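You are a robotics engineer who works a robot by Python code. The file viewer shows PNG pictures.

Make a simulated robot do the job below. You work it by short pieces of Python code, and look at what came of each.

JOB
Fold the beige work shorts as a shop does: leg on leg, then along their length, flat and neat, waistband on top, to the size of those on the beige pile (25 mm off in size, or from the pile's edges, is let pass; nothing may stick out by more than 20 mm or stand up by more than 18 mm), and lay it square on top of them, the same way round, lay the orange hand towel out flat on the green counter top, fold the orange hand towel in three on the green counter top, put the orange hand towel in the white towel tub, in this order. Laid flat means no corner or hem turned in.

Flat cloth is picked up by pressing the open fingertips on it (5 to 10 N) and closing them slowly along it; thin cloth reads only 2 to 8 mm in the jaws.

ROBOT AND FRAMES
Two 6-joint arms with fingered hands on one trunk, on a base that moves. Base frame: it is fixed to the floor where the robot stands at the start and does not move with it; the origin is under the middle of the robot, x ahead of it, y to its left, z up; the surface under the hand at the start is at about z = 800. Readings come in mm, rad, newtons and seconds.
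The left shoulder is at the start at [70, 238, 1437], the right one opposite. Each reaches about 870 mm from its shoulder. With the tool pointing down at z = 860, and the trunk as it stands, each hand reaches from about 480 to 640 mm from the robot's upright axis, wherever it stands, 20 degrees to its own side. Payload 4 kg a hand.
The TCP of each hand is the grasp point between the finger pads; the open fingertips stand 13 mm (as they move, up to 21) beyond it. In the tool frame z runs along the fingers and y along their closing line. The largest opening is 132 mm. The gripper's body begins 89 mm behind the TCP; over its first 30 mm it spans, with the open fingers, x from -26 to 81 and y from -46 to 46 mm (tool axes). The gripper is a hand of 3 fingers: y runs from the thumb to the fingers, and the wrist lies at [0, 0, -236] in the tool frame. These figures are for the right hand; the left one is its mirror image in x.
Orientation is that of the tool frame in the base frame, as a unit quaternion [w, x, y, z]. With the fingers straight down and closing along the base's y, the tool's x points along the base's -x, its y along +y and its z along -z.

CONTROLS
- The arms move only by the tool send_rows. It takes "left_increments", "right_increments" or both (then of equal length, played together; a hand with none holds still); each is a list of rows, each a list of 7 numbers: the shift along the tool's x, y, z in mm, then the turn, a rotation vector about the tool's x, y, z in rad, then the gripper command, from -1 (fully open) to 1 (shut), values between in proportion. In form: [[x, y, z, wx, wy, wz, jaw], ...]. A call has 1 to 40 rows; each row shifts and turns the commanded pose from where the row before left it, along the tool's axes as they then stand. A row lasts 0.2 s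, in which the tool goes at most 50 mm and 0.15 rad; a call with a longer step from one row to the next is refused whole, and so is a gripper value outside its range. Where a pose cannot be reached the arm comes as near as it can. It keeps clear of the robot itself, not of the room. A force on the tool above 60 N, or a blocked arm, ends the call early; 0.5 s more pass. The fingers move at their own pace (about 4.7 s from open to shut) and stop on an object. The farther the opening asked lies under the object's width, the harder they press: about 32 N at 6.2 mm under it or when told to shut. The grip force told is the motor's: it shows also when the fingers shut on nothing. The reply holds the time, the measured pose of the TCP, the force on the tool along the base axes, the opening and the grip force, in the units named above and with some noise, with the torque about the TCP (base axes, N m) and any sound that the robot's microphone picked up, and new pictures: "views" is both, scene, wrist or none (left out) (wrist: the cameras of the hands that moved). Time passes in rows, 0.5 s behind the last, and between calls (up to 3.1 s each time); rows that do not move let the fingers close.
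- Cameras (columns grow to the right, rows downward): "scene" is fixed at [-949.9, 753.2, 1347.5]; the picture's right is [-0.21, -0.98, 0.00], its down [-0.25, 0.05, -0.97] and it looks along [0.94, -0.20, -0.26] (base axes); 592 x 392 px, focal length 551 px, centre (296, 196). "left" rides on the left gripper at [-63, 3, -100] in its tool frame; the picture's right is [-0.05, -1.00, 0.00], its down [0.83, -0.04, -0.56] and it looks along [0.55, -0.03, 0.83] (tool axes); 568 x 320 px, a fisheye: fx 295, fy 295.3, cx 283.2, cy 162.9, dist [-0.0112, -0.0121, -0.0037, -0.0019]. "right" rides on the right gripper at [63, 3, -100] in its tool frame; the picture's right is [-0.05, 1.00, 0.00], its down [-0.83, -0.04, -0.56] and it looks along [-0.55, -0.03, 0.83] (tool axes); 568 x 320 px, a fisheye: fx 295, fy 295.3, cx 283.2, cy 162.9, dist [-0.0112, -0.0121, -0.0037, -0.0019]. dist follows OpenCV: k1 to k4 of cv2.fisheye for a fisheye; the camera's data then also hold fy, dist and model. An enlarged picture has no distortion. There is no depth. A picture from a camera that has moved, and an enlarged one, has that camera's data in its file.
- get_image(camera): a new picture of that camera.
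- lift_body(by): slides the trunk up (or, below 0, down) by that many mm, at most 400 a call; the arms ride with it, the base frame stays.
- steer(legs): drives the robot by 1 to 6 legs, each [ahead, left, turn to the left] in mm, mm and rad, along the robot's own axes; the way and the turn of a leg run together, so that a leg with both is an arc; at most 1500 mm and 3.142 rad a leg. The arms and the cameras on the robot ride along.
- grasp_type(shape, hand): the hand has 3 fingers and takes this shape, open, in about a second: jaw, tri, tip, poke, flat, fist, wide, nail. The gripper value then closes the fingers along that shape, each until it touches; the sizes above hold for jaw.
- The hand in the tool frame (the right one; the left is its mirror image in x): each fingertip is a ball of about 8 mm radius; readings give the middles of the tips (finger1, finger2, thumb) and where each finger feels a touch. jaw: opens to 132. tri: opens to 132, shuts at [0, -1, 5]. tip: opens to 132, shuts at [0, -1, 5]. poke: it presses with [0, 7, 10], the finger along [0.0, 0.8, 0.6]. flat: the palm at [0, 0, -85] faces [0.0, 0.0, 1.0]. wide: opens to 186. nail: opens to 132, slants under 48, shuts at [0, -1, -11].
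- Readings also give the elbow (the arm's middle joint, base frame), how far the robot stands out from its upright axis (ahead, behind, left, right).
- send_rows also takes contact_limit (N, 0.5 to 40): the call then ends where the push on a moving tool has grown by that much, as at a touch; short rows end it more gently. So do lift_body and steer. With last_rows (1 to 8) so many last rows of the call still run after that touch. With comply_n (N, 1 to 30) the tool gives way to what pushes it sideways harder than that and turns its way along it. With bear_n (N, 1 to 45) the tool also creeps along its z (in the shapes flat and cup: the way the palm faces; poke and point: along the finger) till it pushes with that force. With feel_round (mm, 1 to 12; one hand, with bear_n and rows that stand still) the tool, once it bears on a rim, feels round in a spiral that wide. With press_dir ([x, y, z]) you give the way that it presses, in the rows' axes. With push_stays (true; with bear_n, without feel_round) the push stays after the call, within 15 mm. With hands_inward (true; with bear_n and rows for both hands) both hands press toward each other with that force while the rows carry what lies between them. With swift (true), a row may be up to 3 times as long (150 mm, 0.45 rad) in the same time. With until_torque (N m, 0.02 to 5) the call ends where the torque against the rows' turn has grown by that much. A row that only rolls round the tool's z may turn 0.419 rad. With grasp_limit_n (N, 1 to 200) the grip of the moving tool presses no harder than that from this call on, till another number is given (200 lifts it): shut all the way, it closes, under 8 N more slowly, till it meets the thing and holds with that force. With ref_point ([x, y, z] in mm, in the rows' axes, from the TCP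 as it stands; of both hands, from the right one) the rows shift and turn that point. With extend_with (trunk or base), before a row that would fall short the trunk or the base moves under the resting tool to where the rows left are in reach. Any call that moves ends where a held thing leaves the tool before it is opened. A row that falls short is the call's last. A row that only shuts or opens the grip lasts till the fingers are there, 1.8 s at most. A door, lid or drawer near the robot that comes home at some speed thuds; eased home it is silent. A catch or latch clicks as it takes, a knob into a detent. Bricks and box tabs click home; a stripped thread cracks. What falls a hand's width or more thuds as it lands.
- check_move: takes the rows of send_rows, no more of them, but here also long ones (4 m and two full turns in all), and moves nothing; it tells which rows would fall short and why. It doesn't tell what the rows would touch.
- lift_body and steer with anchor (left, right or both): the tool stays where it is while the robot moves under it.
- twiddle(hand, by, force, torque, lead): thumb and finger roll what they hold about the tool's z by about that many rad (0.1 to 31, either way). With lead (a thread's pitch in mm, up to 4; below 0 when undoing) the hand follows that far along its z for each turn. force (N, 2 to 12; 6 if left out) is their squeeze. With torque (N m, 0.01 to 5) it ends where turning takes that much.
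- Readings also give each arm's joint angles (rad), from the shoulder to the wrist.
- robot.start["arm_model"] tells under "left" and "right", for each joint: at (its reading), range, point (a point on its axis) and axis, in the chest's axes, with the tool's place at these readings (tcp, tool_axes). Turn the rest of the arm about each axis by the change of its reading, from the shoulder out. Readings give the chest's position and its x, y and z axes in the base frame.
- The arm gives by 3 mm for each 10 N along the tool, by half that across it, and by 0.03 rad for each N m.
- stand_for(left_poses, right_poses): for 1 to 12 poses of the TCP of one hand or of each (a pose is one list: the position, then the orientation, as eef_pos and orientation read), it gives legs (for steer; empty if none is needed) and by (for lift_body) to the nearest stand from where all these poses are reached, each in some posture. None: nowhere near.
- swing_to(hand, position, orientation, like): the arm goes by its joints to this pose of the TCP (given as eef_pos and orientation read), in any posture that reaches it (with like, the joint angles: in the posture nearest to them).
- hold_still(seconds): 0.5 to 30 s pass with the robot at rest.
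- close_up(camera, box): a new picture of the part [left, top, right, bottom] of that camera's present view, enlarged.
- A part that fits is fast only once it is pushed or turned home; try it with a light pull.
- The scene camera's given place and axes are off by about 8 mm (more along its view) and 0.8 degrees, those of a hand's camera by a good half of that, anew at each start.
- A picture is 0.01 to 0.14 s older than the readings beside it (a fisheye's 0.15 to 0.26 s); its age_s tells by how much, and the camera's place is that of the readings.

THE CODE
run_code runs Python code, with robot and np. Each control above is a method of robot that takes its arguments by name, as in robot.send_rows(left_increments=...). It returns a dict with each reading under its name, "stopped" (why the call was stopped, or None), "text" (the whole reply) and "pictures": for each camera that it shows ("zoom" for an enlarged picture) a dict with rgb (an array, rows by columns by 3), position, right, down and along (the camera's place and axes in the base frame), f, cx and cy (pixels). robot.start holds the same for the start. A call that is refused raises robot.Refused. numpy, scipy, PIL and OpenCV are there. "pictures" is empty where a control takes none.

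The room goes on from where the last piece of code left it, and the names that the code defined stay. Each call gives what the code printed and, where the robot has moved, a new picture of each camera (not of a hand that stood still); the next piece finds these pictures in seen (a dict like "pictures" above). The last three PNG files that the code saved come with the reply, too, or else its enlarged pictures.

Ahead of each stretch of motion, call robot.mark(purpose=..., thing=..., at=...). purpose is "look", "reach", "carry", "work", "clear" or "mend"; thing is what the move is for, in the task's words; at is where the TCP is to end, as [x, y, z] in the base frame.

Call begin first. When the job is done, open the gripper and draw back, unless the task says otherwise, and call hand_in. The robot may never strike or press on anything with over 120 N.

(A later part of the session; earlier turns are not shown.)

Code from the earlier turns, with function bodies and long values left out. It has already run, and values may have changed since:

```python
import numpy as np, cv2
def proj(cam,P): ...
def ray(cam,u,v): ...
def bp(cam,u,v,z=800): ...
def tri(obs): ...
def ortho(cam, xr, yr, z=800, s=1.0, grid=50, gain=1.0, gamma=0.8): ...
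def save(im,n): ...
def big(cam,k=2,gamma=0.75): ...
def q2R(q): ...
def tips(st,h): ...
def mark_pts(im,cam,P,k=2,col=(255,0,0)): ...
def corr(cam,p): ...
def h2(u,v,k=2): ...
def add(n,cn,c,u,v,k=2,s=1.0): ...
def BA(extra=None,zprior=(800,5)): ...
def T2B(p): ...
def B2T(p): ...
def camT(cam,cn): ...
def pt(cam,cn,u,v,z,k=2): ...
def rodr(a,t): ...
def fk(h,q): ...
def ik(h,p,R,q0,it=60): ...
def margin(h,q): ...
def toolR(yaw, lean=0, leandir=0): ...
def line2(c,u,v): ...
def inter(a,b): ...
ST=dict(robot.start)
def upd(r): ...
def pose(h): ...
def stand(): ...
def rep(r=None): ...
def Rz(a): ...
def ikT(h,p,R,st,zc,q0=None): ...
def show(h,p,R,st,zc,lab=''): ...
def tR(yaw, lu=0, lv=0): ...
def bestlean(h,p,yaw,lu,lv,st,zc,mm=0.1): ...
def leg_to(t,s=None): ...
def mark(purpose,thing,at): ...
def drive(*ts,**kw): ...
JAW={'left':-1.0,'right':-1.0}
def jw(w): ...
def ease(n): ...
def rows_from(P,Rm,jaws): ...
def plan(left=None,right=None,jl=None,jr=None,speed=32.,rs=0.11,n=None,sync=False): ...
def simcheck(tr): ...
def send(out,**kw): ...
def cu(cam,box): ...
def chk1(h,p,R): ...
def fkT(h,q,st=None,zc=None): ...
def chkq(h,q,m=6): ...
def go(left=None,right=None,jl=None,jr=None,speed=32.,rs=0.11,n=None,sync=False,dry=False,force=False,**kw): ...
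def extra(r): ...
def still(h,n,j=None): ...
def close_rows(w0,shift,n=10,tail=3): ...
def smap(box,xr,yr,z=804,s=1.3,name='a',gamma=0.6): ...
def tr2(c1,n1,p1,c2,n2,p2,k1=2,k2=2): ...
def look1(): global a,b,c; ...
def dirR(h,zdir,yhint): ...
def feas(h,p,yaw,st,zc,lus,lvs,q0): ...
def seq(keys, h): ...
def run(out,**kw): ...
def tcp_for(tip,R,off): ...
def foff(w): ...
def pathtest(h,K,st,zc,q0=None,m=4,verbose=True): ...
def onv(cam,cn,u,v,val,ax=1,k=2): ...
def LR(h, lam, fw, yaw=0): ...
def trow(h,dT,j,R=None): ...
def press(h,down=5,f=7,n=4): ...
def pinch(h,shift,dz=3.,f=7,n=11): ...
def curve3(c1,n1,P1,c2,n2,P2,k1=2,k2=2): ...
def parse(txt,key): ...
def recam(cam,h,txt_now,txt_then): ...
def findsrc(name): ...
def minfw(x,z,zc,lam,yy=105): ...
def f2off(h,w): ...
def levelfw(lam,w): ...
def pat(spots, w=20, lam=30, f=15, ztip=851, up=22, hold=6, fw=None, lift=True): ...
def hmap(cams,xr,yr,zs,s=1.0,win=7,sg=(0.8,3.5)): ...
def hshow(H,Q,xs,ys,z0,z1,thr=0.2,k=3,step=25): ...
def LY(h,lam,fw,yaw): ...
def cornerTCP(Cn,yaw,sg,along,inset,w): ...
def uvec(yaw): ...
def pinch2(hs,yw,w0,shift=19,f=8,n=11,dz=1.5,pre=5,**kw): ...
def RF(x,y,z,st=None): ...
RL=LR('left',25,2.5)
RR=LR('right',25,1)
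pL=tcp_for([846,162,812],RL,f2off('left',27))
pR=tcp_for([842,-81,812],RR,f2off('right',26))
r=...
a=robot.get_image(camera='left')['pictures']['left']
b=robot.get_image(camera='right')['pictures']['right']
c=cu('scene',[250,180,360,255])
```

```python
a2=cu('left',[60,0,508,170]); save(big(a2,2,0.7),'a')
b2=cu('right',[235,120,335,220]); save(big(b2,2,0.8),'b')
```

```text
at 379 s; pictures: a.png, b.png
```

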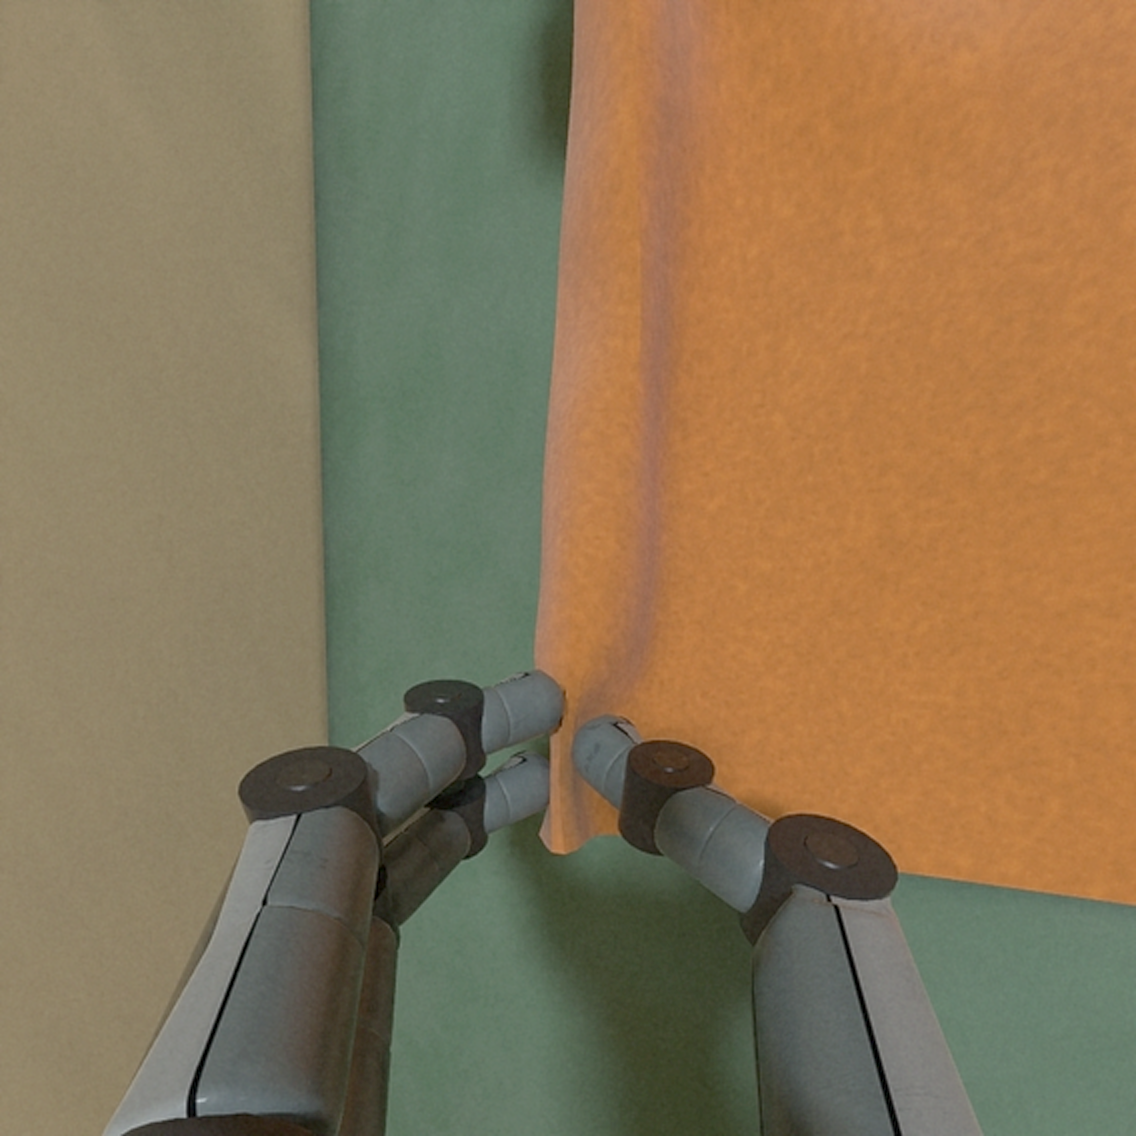

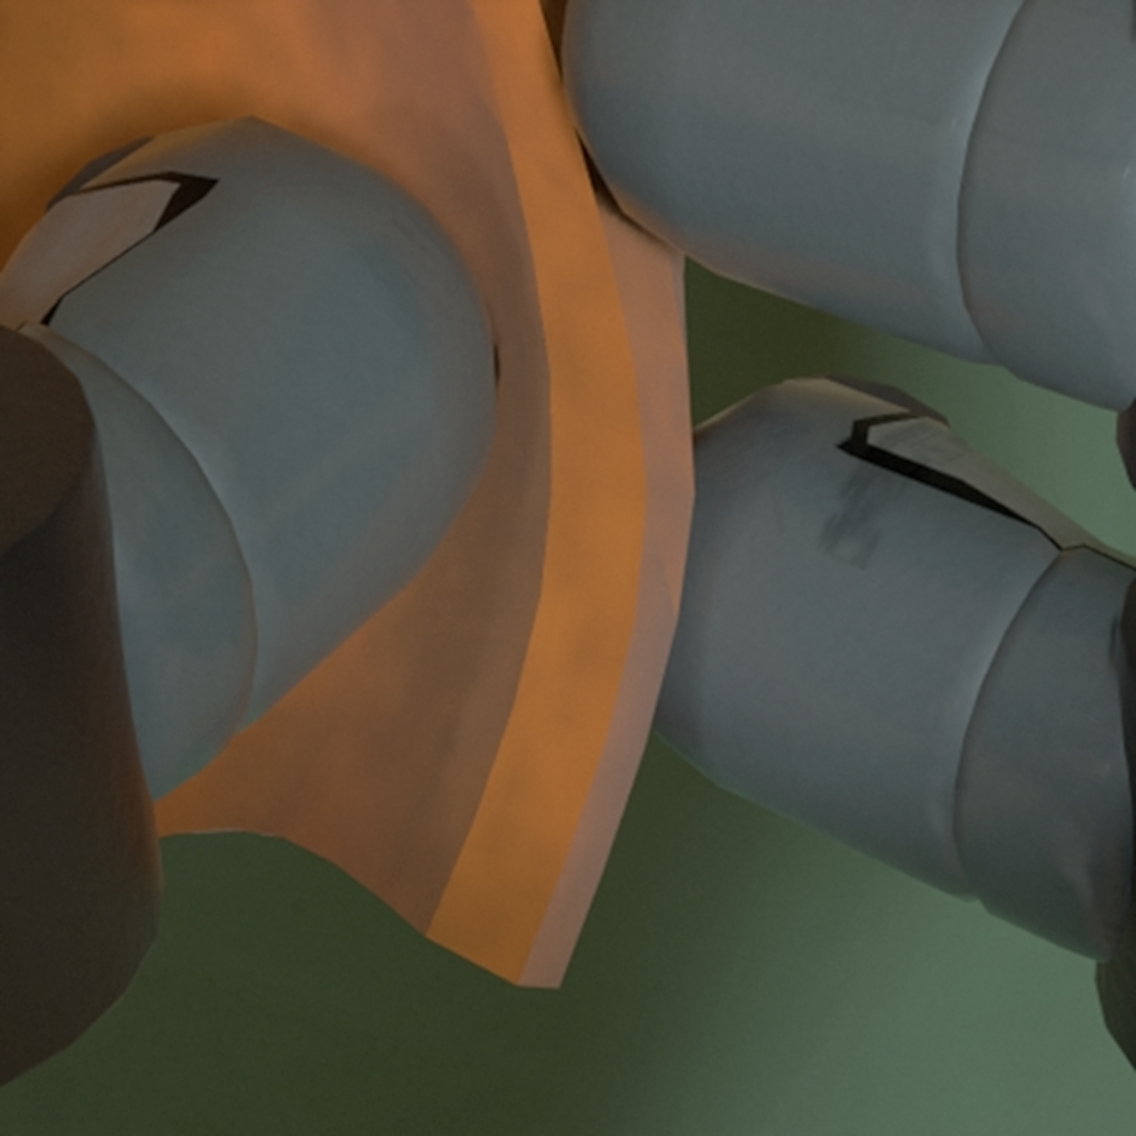

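```python
mark('mend','orange hand towel',[806,150,826])
r=go(left=[((814,150,846),LR('left',25,36)),((812,150,834),LR('left',25,36)),((804,150,825),LR('left',25,36))],right=[((812,-70,846),LR('right',25,36)),((810,-70,834),LR('right',25,36)),((802,-70,825),LR('right',25,36))],speed=8,sync=True,views='none')
c=cu('scene',[250,190,340,250]); save(big(c,2,0.6),'c')
out={}
for h in ('left','right'):
    p,R=pose(h); y=R[:,1]
    out[h]=seq([(p+y*3,None,12,1),(p+y*14,None,34,5),(p+y*15,None,36,1)],h)
r=run(out,views='none')
a=robot.get_image(camera='left')['pictures']['left']; b=robot.get_image(camera='right')['pictures']['right']
save(np.vstack([big(a,2,0.7),big(b,2,0.8)]),'a')
c=cu('scene',[250,190,340,250]); save(big(c,2,0.6),'b')
```

```text
left rows 10 worst err 0.0 min marg 0.06 max dq 0.03 end q [ 0.19 -0.08  0.    1.34  0.44 -0.96 -0.3 ]
right rows 10 worst err 0.0 min marg 0.09 max dq 0.03 end q [ 0.19 -0.05  0.    1.34  0.48 -0.98 -0.31]
stopped: None
t 382.0 stand [205.5  49.6] -0.3 chest z 1347.1
left [803.6 150.4 824.4] y [ 0.81 -0.    0.59] z [ 0.53 -0.42 -0.73] w 6.1 gf 3.9 F [-0.2 -0.   0.4] q [ 0.18 -0.08  0.    1.36  0.44 -0.97 -0.29]
right [802.7 -69.7 824.4] y [ 0.81 -0.    0.59] z [ 0.53  0.43 -0.73] w 8.1 gf 3.7 F [ 0.1 -0.3  2. ] q [ 0.18 -0.05  0.    1.35  0.49 -0.98 -0.32]
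stopped: None
t 383.7 stand [205.5  49.6] -0.3 chest z 1347.0
left [815.7 150.5 833.7] y [ 0.81 -0.    0.59] z [ 0.53 -0.42 -0.73] w 34.8 gf 0.2 F [-0.4 -0.   0.3] q [ 0.21 -0.08  0.    1.35  0.44 -0.99 -0.28]
right [815.  -69.7 832.9] y [ 0.81 -0.    0.59] z [ 0.53  0.43 -0.73] w 35.7 gf 0.0 F [-0.2 -0.4  0.9] q [ 0.22 -0.05  0.    1.33  0.48 -0.99 -0.31]
at 384 s; pictures: scene, right, left, c.png, a.png, b.png
```

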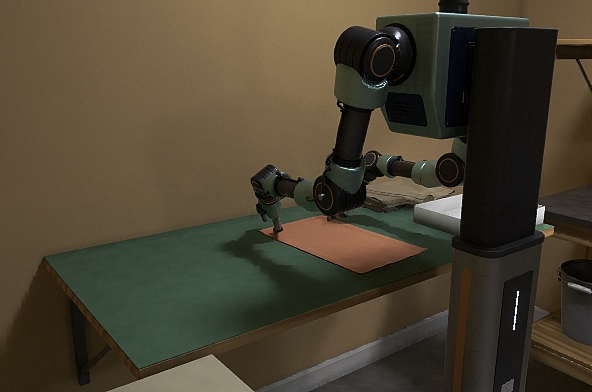

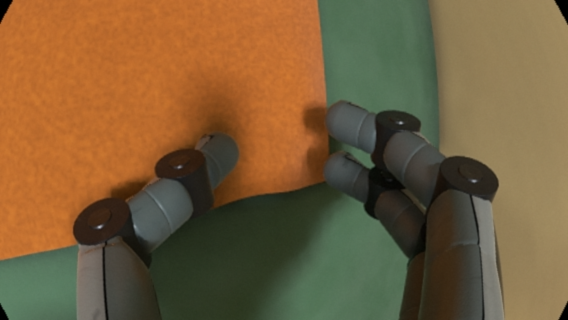

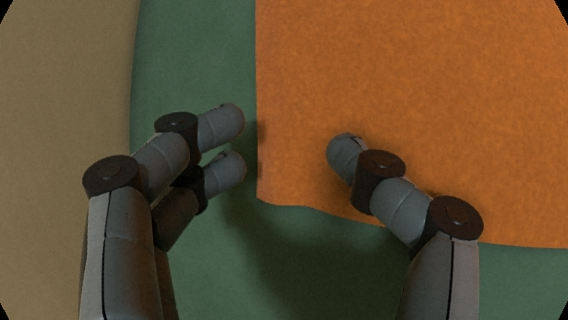

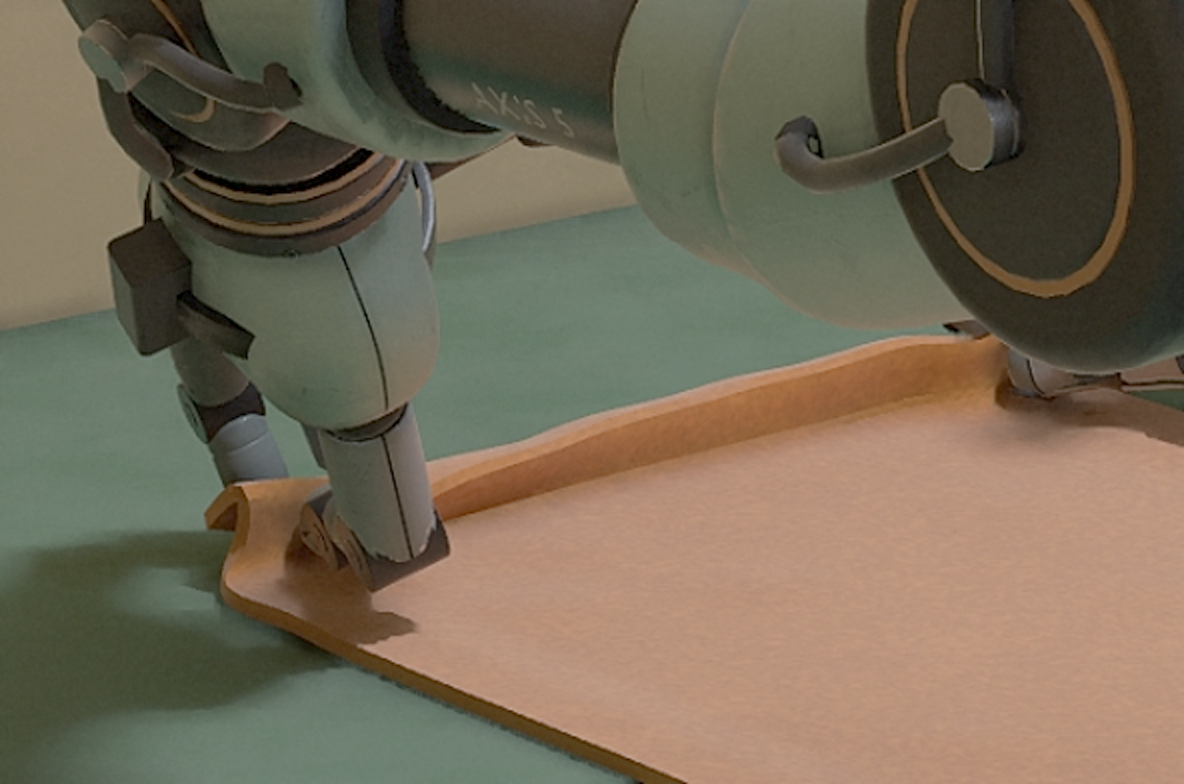

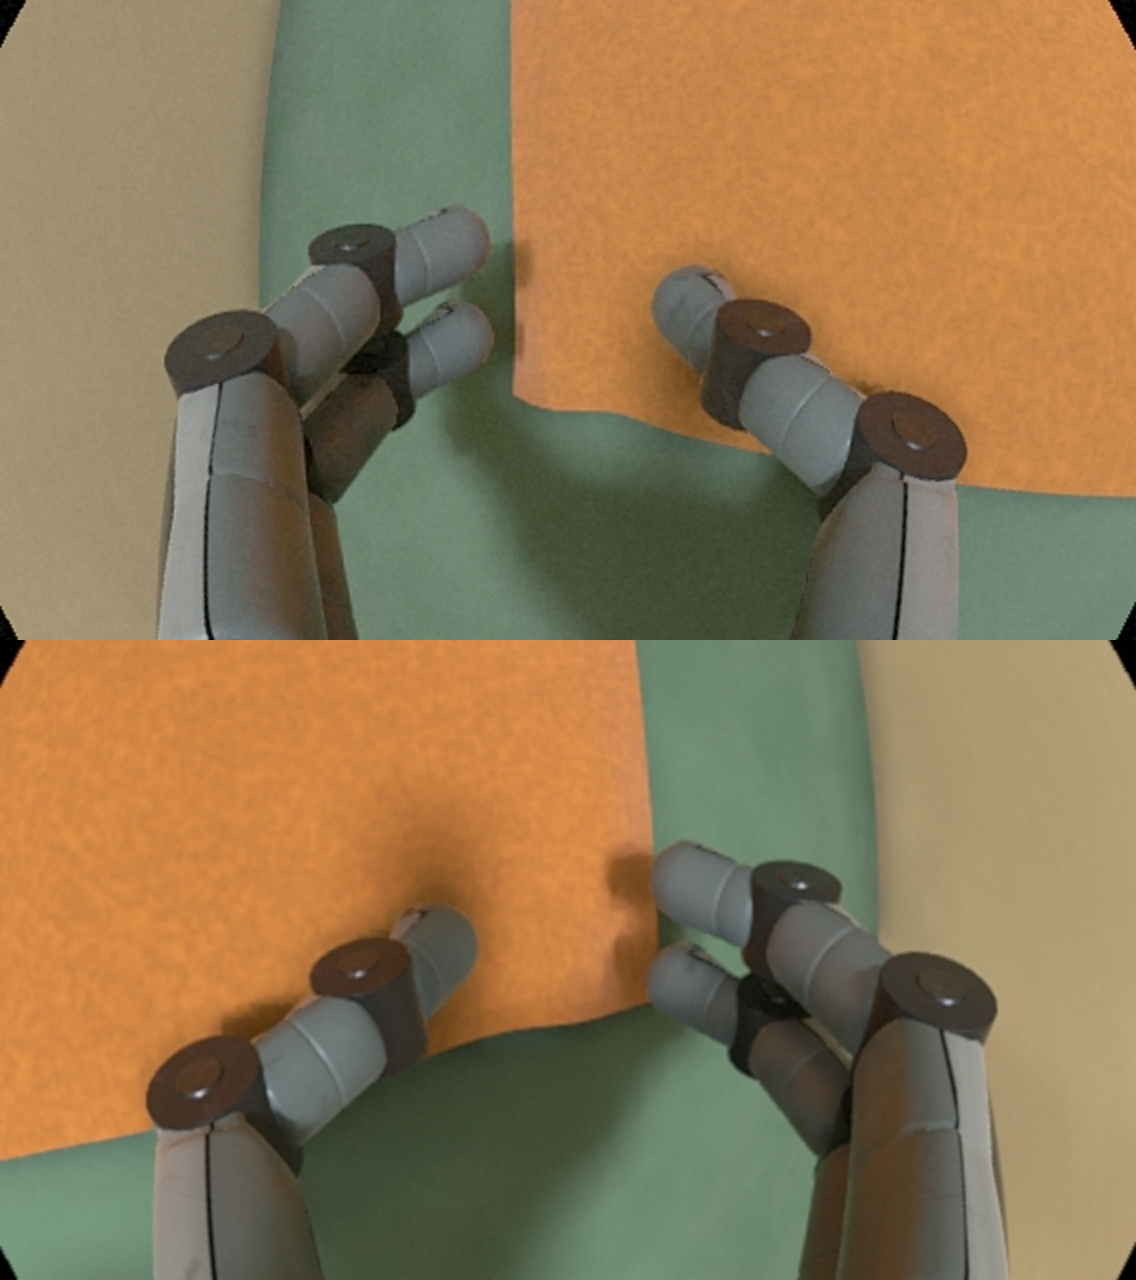

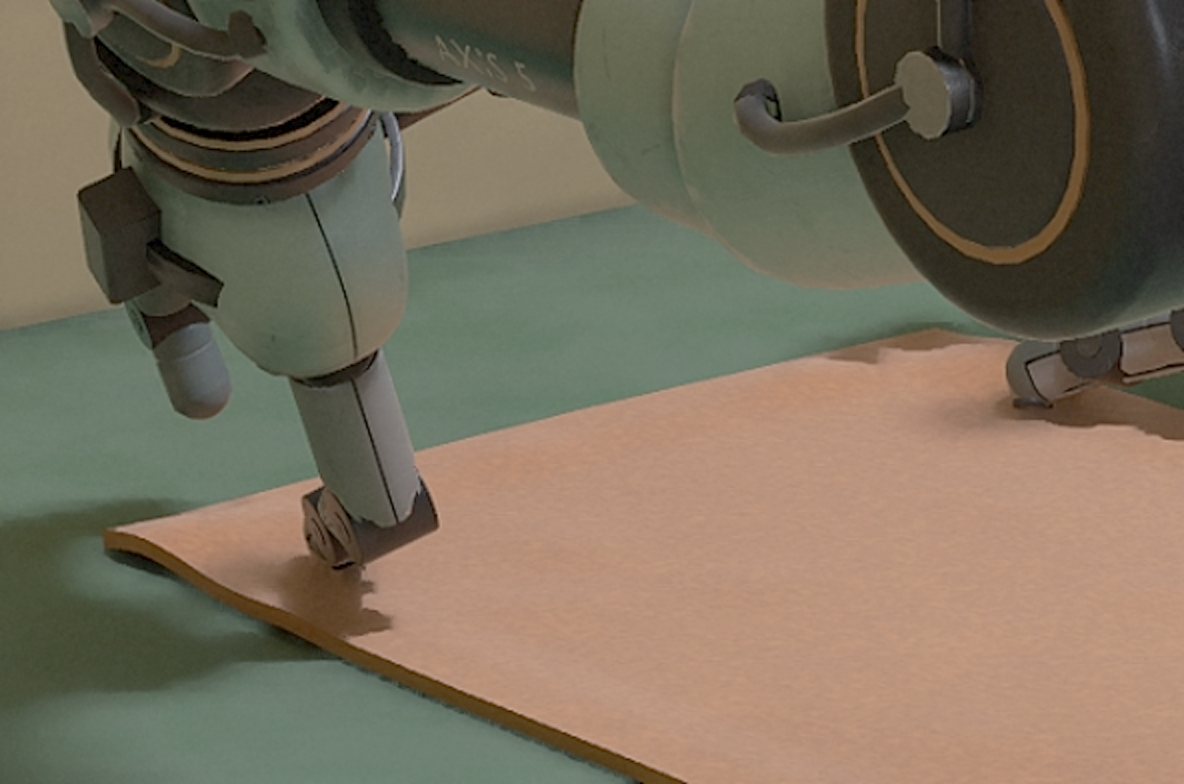

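```python
for n in ['go','path','plan','seq','run','send','pinch2','LR','LY','pat','drive','show','ortho','tcp_for','f2off','levelfw','still','trow','cu','camT','big','save','pt','tr2','hmap','hshow','rep','extra','mark','RF','jw']:
    try:
        s=findsrc(n)
        if s: print(s)
    except Exception as e: print(n,'ERR',e)
print(pose('left'),pose('right'),stand(),JAW)
```

```text
(Ra.T@Rk).as_rotvec()\n        for i in range(1,n+1):\n            P.append(pa_+(pk-pa_)*i/n); Rm.append(Ra@Rot.from_rotvec(rv*i/n).as_matrix()); J.append(jw(w0+(w-w0)*i/n))\n        w0=w\n    return rows_from(P,Rm,J)\n')]
[(41, "def run(out,**kw):\n    c=robot.check_move(**{h+'_increments':v[:40] for h,v in out.items()})\n    if 'fall short' in c['text']: print(c['text'][:700]); raise RuntimeError('not reachable')\n    r=send(out,**kw); rep(r); extra(r); return r\n")]
[(15, "def send(out,**kw):\n    n=len(next(iter(out.values()))); r=None\n    for i in range(0,n,40):\n        r=upd(robot.send_rows(**{h+'_increments':v[i:i+40] for h,v in out.items()},**kw))\n        for h,v in out.items(): JAW[h]=v[i:i+40][-1][6]\n        if r['stopped']: break\n    LOG.append(r['text']); return r\n")]
[(132, "def pinch2(hs,yw,w0,shift=19,f=8,n=11,dz=1.5,pre=5,**kw):\n    out={}\n    for h in hs:\n        R=pose(h)[1]; d=(-shift*uvec(yw[h])+np.array([0,0,-dz]))/n\n        out[h]=[[0,0,1.0,0,0,0,JAW[h]]]+still(h,pre)+[trow(h,d,jw(w0*(1-(i+1)/n))) for i in range(n)]+still(h,3,1.0)\n    r=send(out,bear_n=f,views='none',**kw); rep(r); extra(r)\n    for h in hs: print([B2T(np.array(t)).round(1) for t in tips(ST,h)])\n    return r\n")]
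[(57, "def LR(h,lam,fw,yaw=0):\n    # closing along u, leaning outward by lam about u, then fingers swung toward +u by fw about v\n    sg=1 if h=='left' else -1\n    return Rot.from_euler('y',-fw*D).as_matrix()@Rot.from_euler('x',-sg*lam*D).as_matrix()@tR(yaw)\n")]
[(129, 'def LY(h,lam,fw,yaw): return Rz(yaw*D)@LR(h,lam,fw)\n')]
[(111, "def pat(spots,w=20,lam=30,f=15,ztip=851,up=22,hold=6,fw=None,lift=True):\n    # spots: {hand:(u,v)} of the outer fingertip\n    W={};Rr={}\n    for h,s in spots.items():\n        l_=lam[h] if isinstance(lam,dict) else lam; z_=ztip[h] if isinstance(ztip,dict) else ztip\n        R=LR(h,l_,levelfw(l_,w) if fw is None else fw); p=tcp_for([s[0],s[1],z_],R,f2off(h,w)); p0,R0=pose(h)\n        W[h]=([((p0[0],p0[1],p[2]+up),None)] if p0[2]<p[2]+up-6 else [])+[(p+[0,0,up+4],R),(p,R)]\n    r=go(left=W.get('left'),right=W.get('right'),jl=jw(w),jr=jw(w),speed=20,views='none')\n    r=send({h:[[0,0,1.0,0,0,0,JAW[h]]]+still(h,hold) for h in spots},bear_n=f,views='none')\n    for h in spots: print(h,[B2T(np.array(t)).round(1) for t in tips(ST,h)],ST[h+'_wrist_force'])\n    return r\n")]
[(15, 'def drive(*ts,**kw):\n    s=stand(); legs=[]\n    for t in ts: legs.append(leg_to(t,s)); s=t\n    r=upd(robot.steer(legs=legs,**kw)); rep(r); return r\n')]
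[(13, "def show(h,p,R,st,zc,lab=''):\n    q,e=ikT(h,p,R,st,zc); print(lab,h,np.round(p),'err %.1f'%e,'marg %.2f'%margin(h,q),q.round(2))\n")]
[(2, "def ortho(cam,xr,yr,z=800,s=1.0,grid=50,gain=1.0,gamma=0.8):\n    # image: up = +x, left=+y\n    xs=np.arange(xr[1],xr[0],-1/s); ys=np.arange(yr[1],yr[0],-1/s)\n    X,Y=np.meshgrid(xs,ys,indexing='ij')\n    P=np.stack([X,Y,np.full_like(X,z)],-1)\n    uv=proj(cam,P).astype(np.float32)\n    im=cv2.remap(np.ascontiguousarray(cam['rgb']).astype(np.uint8),uv[...,0],uv[...,1],cv2.INTER_CUBIC)\n    im=(255*np.clip(im/255.*gain,0,1)**gamma).astype(np.uint8)\n    if grid:\n        ov=im.copy()\n        for x in np.arange(np.ceil(xr[0]/grid)*grid,xr[1],grid):\n            r=int(round((xr[1]-x)*s)); cv2.line(ov,(0,r),(im.shape[1],r),(255,255,255),1)\n        for y in np.arange(np.ceil(yr[0]/grid)*grid,yr[1],grid):\n            c=int(round((yr[1]-y)*s)); cv2.line(ov,(c,0),(c,im.shape[0]),(255,255,255),1)\n        im=cv2.addWeighted(ov,0.2,im,0.8,0)\n        for x in np.arange(np.ceil(xr[0]/grid)*grid,xr[1],grid):\n            r=int(round((xr[1]-x)*s)); cv2.putText(im,str(int(x)),(2,r-2),0,0.38,(255,255,0),1,cv2.LINE_AA)\n        for y in np.arange(np.ceil(yr[0]/grid)*grid,yr[1],grid):\n            c=int(round((yr[1]-y)*s)); cv2.putText(im,str(int(y)),(c+2,11),0,0.38,(0,255,255),1,cv2.LINE_AA)\n    return im\n")]
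[(45, 'def tcp_for(tip,R,off): return np.array(tip,float)-R@np.array(off,float)\n')]
[(111, "def f2off(h,w): return [12 if h=='left' else -12,w/2+8,4.7]\n")]
[(111, 'def levelfw(lam,w): return np.degrees(np.arctan(12*np.sin(lam*D)/(w+17)))\n')]
[(22, 'def still(h,n,j=None): return [[0,0,0,0,0,0,JAW[h] if j is None else j] for _ in range(n)]\n')]
[(59, 'def trow(h,dT,j,R=None):\n    R=pose(h)[1] if R is None else R\n    return [*map(float,R.T@np.array(dT,float)),0,0,0,j]\n')]
[(16, "def cu(cam,box): return robot.close_up(camera=cam,box=box)['pictures']['zoom']\n")]
[(7, "def camT(cam,cn):\n    c=corr(cam,CORR[cn])\n    for k in ('position','right','down','along'): c[k]=B2T(c[k])\n    return c\n")]
[(2, "def big(cam,k=2,gamma=0.75):\n    im=cv2.resize(np.ascontiguousarray(cam['rgb']).astype(np.uint8),None,fx=k,fy=k,interpolation=cv2.INTER_CUBIC)\n    return (255*(im/255.)**gamma).astype(np.uint8)\n")]
[(2, "def save(im,n): Image.fromarray(im).save(n+'.png')\n")]
[(7, 'def pt(cam,cn,u,v,z,k=2): return bp(camT(cam,cn),*h2(u,v,k),z).round(1)\n')]
[(27, 'def tr2(c1,n1,p1,c2,n2,p2,k1=2,k2=2):\n    p,e=tri([(camT(c1,n1),*h2(*p1,k1)),(camT(c2,n2),*h2(*p2,k2))]); return p.round(1),round(e[0],1)\n')]
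[(113, "def hmap(cams,xr,yr,zs,s=1.0,win=7,sg=(0.8,3.5)):\n    xs=np.arange(xr[1],xr[0],-1/s); ys=np.arange(yr[1],yr[0],-1/s); X,Y=np.meshgrid(xs,ys,indexing='ij')\n    G=[np.log(np.asarray(c_['rgb'],np.float32).mean(2)+10) for c_ in cams]; sc=[]\n    for z in zs:\n        P=np.stack([X,Y,np.full_like(X,z)],-1); I=[]\n        for c_,g in zip(cams,G):\n            uv=proj(c_,P).astype(np.float32); im=cv2.remap(g,uv[...,0],uv[...,1],cv2.INTER_LINEAR)\n            im=gaussian_filter(im,sg[0]*s)-gaussian_filter(im,sg[1]*s); im/=np.sqrt(gaussian_filter(im**2,3*s)+1e-7); I.append(im)\n        sc.append(gaussian_filter(I[0]*I[1],win*s))\n    sc=np.array(sc); return np.array(zs)[sc.argmax(0)],sc.max(0),xs,ys\n")]
[(113, "def hshow(H,Q,xs,ys,z0,z1,thr=0.2,k=3,step=25):\n    im=cv2.applyColorMap(np.clip((H-z0)/(z1-z0)*255,0,255).astype(np.uint8),cv2.COLORMAP_JET)[...,::-1].copy(); im[Q<thr]=40\n    im=cv2.resize(im,None,fx=k,fy=k,interpolation=cv2.INTER_NEAREST)\n    for i,x in enumerate(xs):\n        if round(x)%step: continue\n        cv2.putText(im,'%d'%x,(2,i*k+4),0,0.4,(255,255,255),1,cv2.LINE_AA)\n        for j,y in enumerate(ys):\n            if round(y)%step: continue\n            if Q[i,j]>=thr: cv2.putText(im,'%d'%(H[i,j]-800),(j*k-8,i*k+4),0,0.45,(0,0,0),1,cv2.LINE_AA)\n    for j,y in enumerate(ys):\n        if round(y)%step==0: cv2.putText(im,'%d'%y,(j*k-14,12),0,0.4,(255,255,255),1,cv2.LINE_AA)\n    return im\n")]
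[(13, "def rep(r=None):\n    if r is not None: print('stopped:',r['stopped'])\n    s=stand(); print('t',ST['clock'],'stand',s[:2].round(1),round(s[2]/D,1),'chest z',ST['chest position'][2])\n    for h in ('left','right'):\n        p,R=pose(h); print(h,p.round(1),'y',R[:,1].round(2),'z',R[:,2].round(2),'w',ST[h+'_grip_width'],'gf',ST[h+'_gripper_force'],'F',B2T(ST[h+'_wrist_force']).round(1),'q',np.round(ST[h+'_joint angles'],2))\n")]
[(21, "def extra(r):\n    base=('clock','_eef_pos','_orientation','_wrist_force','_moment','_grip_width','_gripper_force','_shape','_fingertips','_joint angles','_elbow','trunk travel','robot x','stands out','chest ','joints allow')\n    for l in r['text'].split('\\n'):\n        if not any(b in l.split(':')[0] for b in base): print('  >>',l)\n")]
[(15, 'def mark(purpose,thing,at): robot.mark(purpose=purpose,thing=thing,at=[float(v) for v in T2B(at)])\n')]
[(137, 'def RF(x,y,z,st=None):\n    st=stand() if st is None else st\n    return np.array([st[0],st[1],0])+Rz(st[2])@np.array([x,y,z],float)\n')]
[(15, 'def jw(w): return float(np.clip(1-2*w/132.,-1,1))\n')]
(array([815.726, 150.466, 833.7  ]), array([[ 0.249,  0.809,  0.532],
       [ 0.906, -0.   , -0.423],
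       [-0.342,  0.588, -0.733]])) (array([814.958, -69.652, 832.9  ]), array([[-0.252,  0.808,  0.533],
       [ 0.904, -0.   ,  0.427],
       [ 0.345,  0.59 , -0.73 ]])) [205.467  49.6    -0.005] {'left': 0.4545454545454546, 'right': 0.4545454545454546}
at 384 s; pictures: none, as the robot has not moved
```

```python
for n in ['go','path','plan','seq','rows_from','tR','uvec']:
    try:
        s=findsrc(n)
        print(s[-1][1] if s else n+' none')
    except Exception as e: print(n,'ERR',e)
```

```text
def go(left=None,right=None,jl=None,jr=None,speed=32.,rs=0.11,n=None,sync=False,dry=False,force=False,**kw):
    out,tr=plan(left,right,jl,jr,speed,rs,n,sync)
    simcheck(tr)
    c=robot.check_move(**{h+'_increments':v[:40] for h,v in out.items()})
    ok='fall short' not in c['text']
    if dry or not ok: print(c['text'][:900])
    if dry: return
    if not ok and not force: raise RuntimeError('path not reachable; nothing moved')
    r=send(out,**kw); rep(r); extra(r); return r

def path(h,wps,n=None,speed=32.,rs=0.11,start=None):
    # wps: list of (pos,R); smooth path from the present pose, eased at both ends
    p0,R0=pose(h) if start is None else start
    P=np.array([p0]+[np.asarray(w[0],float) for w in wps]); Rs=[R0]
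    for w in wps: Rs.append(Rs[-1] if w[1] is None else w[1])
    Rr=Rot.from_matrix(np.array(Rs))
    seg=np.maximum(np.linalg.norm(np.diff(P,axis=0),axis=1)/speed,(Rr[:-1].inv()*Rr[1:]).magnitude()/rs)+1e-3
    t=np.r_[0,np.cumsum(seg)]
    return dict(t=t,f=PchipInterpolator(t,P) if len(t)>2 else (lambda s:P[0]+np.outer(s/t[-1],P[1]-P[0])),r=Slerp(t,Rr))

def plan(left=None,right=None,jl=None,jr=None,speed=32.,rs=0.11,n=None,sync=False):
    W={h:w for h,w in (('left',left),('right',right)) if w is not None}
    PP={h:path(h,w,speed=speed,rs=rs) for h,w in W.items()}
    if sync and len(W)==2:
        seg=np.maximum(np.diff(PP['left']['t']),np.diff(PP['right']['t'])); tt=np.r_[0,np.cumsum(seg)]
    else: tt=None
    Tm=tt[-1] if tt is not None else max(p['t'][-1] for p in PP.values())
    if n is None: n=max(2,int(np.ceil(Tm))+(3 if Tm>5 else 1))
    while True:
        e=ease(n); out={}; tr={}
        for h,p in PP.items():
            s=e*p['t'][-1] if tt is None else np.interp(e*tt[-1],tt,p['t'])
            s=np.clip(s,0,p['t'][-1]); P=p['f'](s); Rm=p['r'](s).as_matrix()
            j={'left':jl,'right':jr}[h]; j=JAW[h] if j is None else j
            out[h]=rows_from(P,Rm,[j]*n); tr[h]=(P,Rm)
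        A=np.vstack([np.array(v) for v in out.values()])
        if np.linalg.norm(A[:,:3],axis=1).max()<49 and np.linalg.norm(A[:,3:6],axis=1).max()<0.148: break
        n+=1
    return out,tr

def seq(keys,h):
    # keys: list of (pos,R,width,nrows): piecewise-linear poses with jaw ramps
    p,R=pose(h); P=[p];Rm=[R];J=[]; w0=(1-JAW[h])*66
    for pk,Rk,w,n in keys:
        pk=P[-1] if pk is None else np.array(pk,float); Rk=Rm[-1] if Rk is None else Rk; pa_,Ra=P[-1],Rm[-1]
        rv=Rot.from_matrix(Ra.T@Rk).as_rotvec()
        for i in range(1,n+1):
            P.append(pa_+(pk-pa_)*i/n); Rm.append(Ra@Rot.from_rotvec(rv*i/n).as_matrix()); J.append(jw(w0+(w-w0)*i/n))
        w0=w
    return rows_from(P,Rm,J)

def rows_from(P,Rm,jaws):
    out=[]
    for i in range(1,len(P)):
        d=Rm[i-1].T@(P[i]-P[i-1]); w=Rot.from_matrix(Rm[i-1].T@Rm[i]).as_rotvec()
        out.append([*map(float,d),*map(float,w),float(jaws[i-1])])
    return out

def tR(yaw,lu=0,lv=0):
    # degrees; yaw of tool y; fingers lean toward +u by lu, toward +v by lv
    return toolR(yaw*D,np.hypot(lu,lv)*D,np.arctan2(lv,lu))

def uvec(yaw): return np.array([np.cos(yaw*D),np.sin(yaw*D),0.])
at 384 s; pictures: none, as the robot has not moved
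```

```python
mark('clear','orange hand towel',[815,150,915])
pl,Rl=pose('left'); pr,Rr_=pose('right')
r=go(left=[(pl+[-3,0,25],None),((812,152,915),LR('left',25,5))],right=[(pr+[-3,0,25],None),((812,-71,915),LR('right',25,5))],speed=20,sync=True,views='both')
P=r['pictures']
save(np.vstack([big(P['left']),big(P['right'])]),'a')
z=cu('scene',[245,180,445,300]); save(big(z,2),'b')
save(np.hstack([ortho(camT(P['left'],'left'),(600,950),(-150,250),z=805,s=2),ortho(camT(P['right'],'right'),(600,950),(-150,250),z=805,s=2)]),'c')
```

```text
left rows 10 worst err 0.0 min marg 0.07 max dq 0.14 end q [ 0.59 -0.07  0.    1.16  0.38 -1.64  0.07]
right rows 10 worst err 0.0 min marg 0.10 max dq 0.14 end q [ 0.6  -0.04  0.    1.15  0.4  -1.65  0.05]
stopped: None
t 386.2 stand [205.5  49.6] -0.3 chest z 1347.0
left [812.  152.1 914.6] y [1.   0.   0.09] z [ 0.08 -0.42 -0.9 ] w 35.1 gf 0.1 F [-0.3  0.1 -0.2] q [ 0.58 -0.07  0.    1.2   0.37 -1.66  0.08]
right [812.5 -70.2 915.4] y [ 1.   -0.    0.09] z [ 0.08  0.42 -0.9 ] w 36.2 gf 0.0 F [-0.6 -0.5  0.7] q [ 0.59 -0.05  0.    1.18  0.4  -1.66  0.06]
at 386 s; pictures: scene, right, left, a.png, b.png, c.png
```

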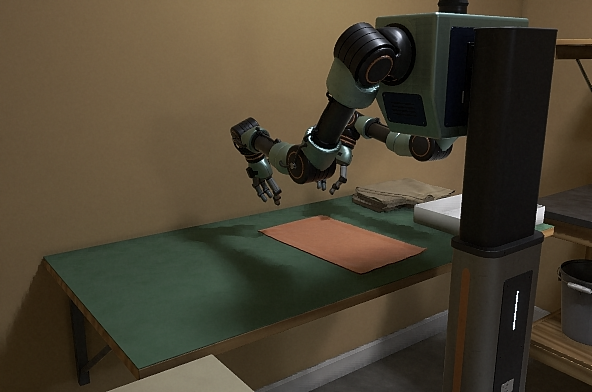

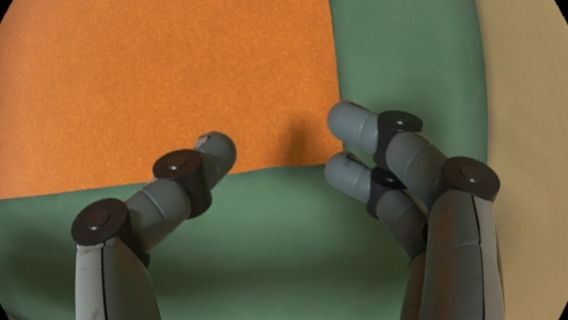

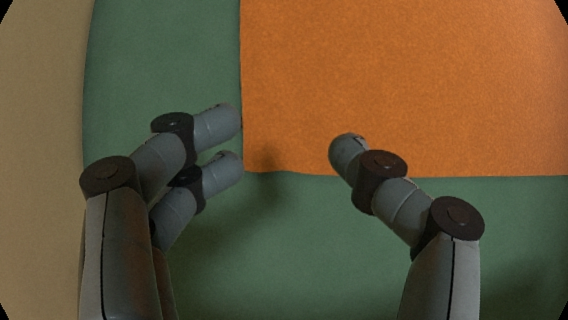

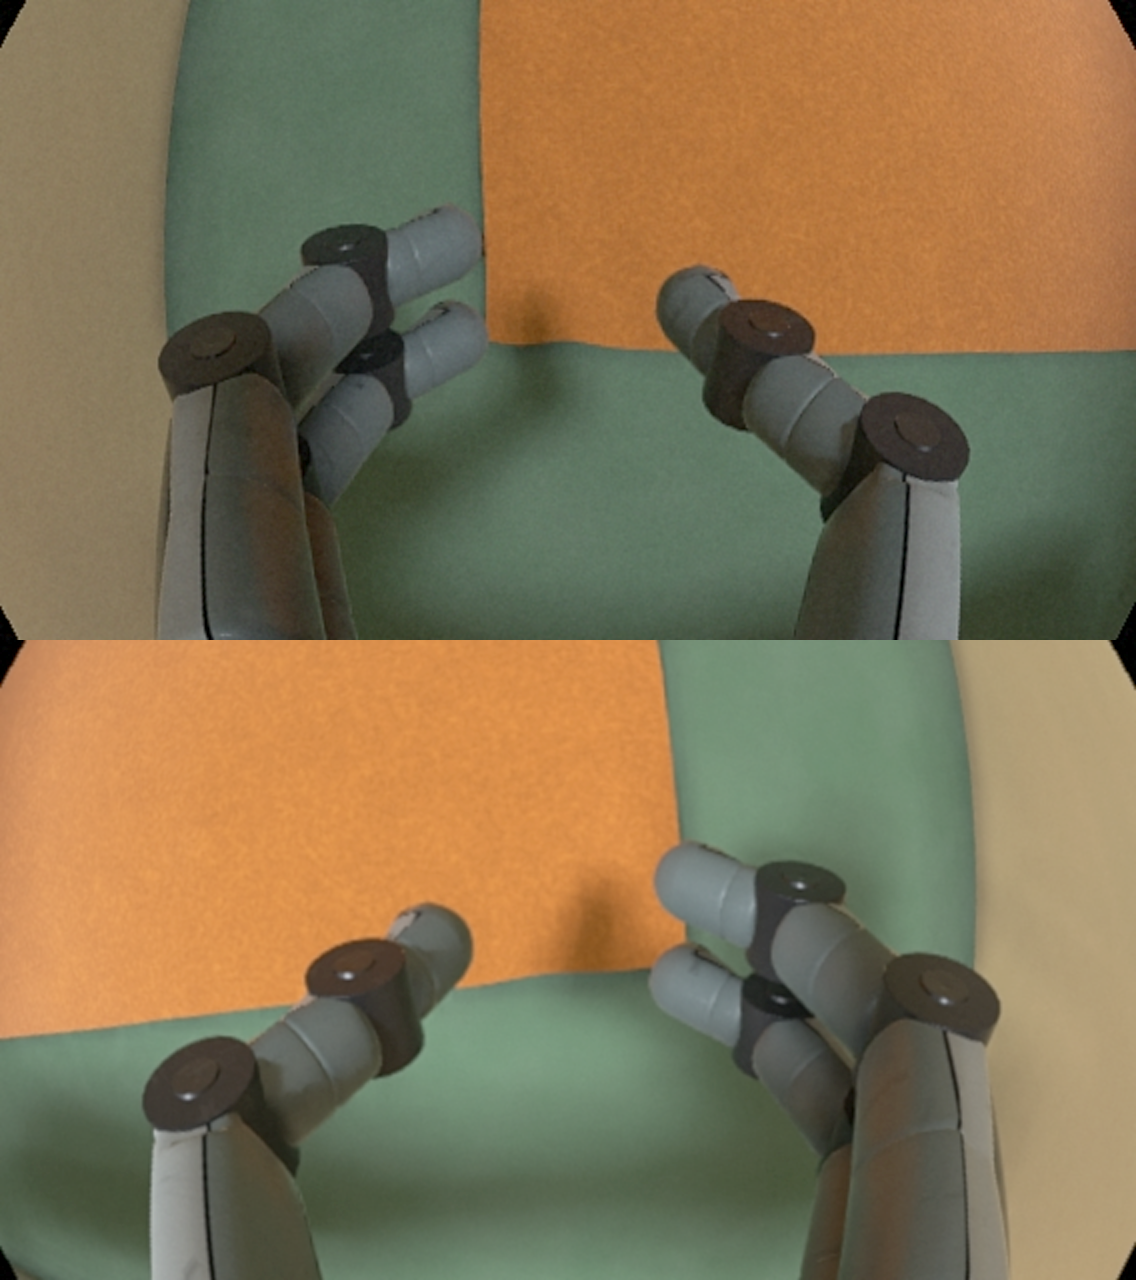

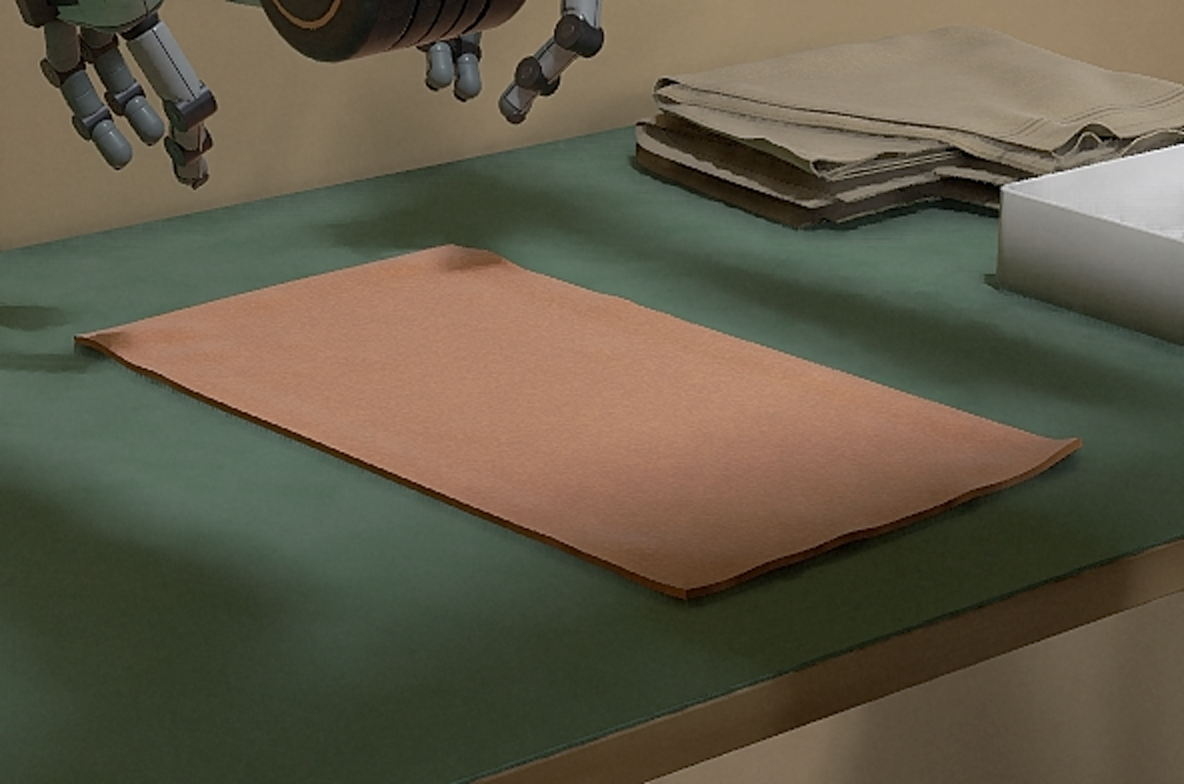

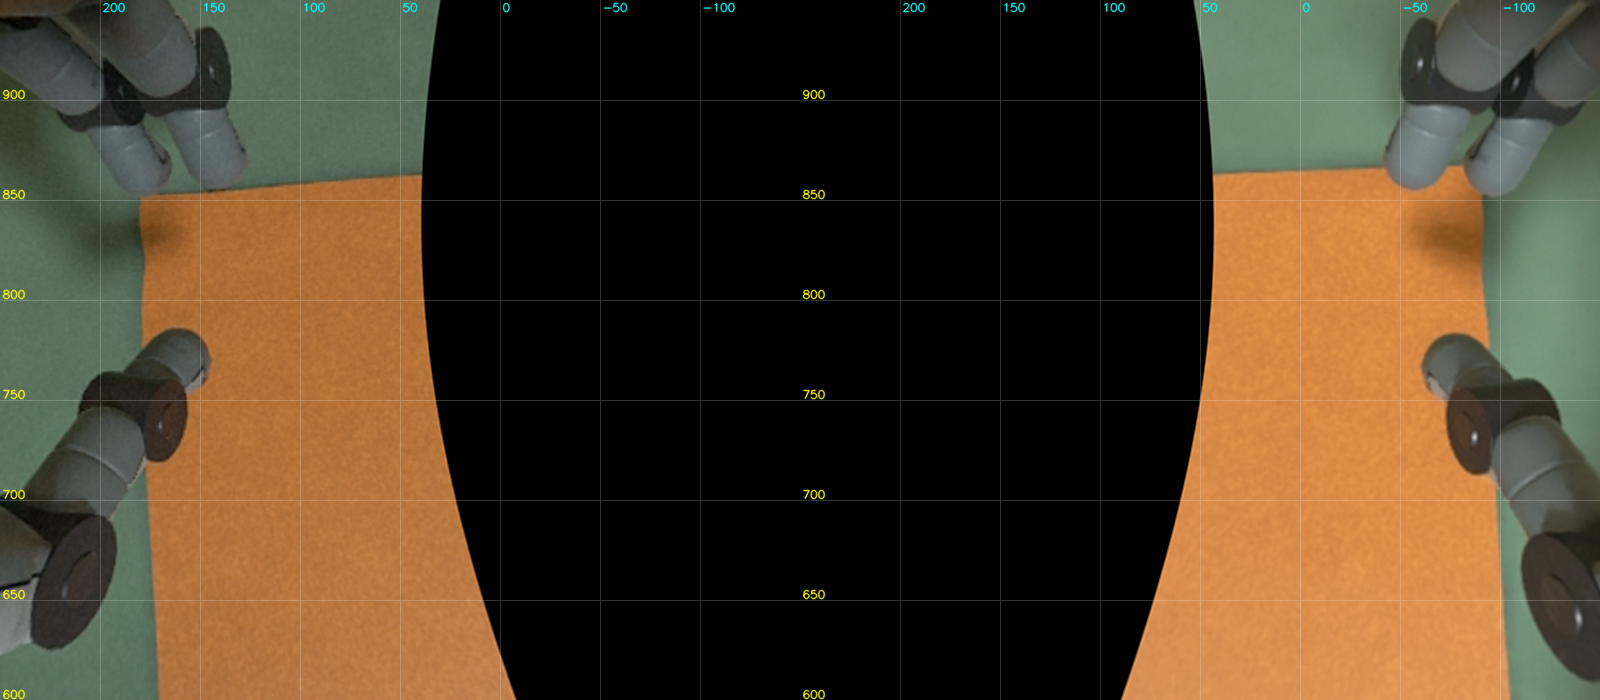

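```python
S0=z; L0=P['left']; R0_=P['right']
for n,p in dict(FL=(76,338),FR=(452,245),NR=(1080,439),NL=(688,591)).items():
    print(n,[pt(S0,'scene',*p,zz) for zz in (805,812)])
za=cu('scene',[252,222,282,242]); zb=cu('scene',[308,208,338,228]); zc_=cu('scene',[402,242,432,262]); zd=cu('scene',[346,262,376,282])
save(np.vstack([np.hstack([big(za,1),big(zb,1)]),np.hstack([big(zd,1),big(zc_,1)])]),'a')
print('FL wrist',tr2(L0,'left',(488,343),S0,'scene',(76,338)))
```

```text
FL [array([850.9, 178.7, 805. ]), array([832.9, 190.2, 812. ])]
FR [array([867. , -94.2, 805. ]), array([848.9, -79.1, 812. ])]
NR [array([ 428. , -130.2,  805. ]), array([ 415.5, -114.6,  812. ])]
NL [array([401.5, 156.8, 805. ]), array([389.4, 168.7, 812. ])]
FL wrist (array([850.8, 179.9, 805.5]), 1.0)
at 386 s; pictures: a.png
```

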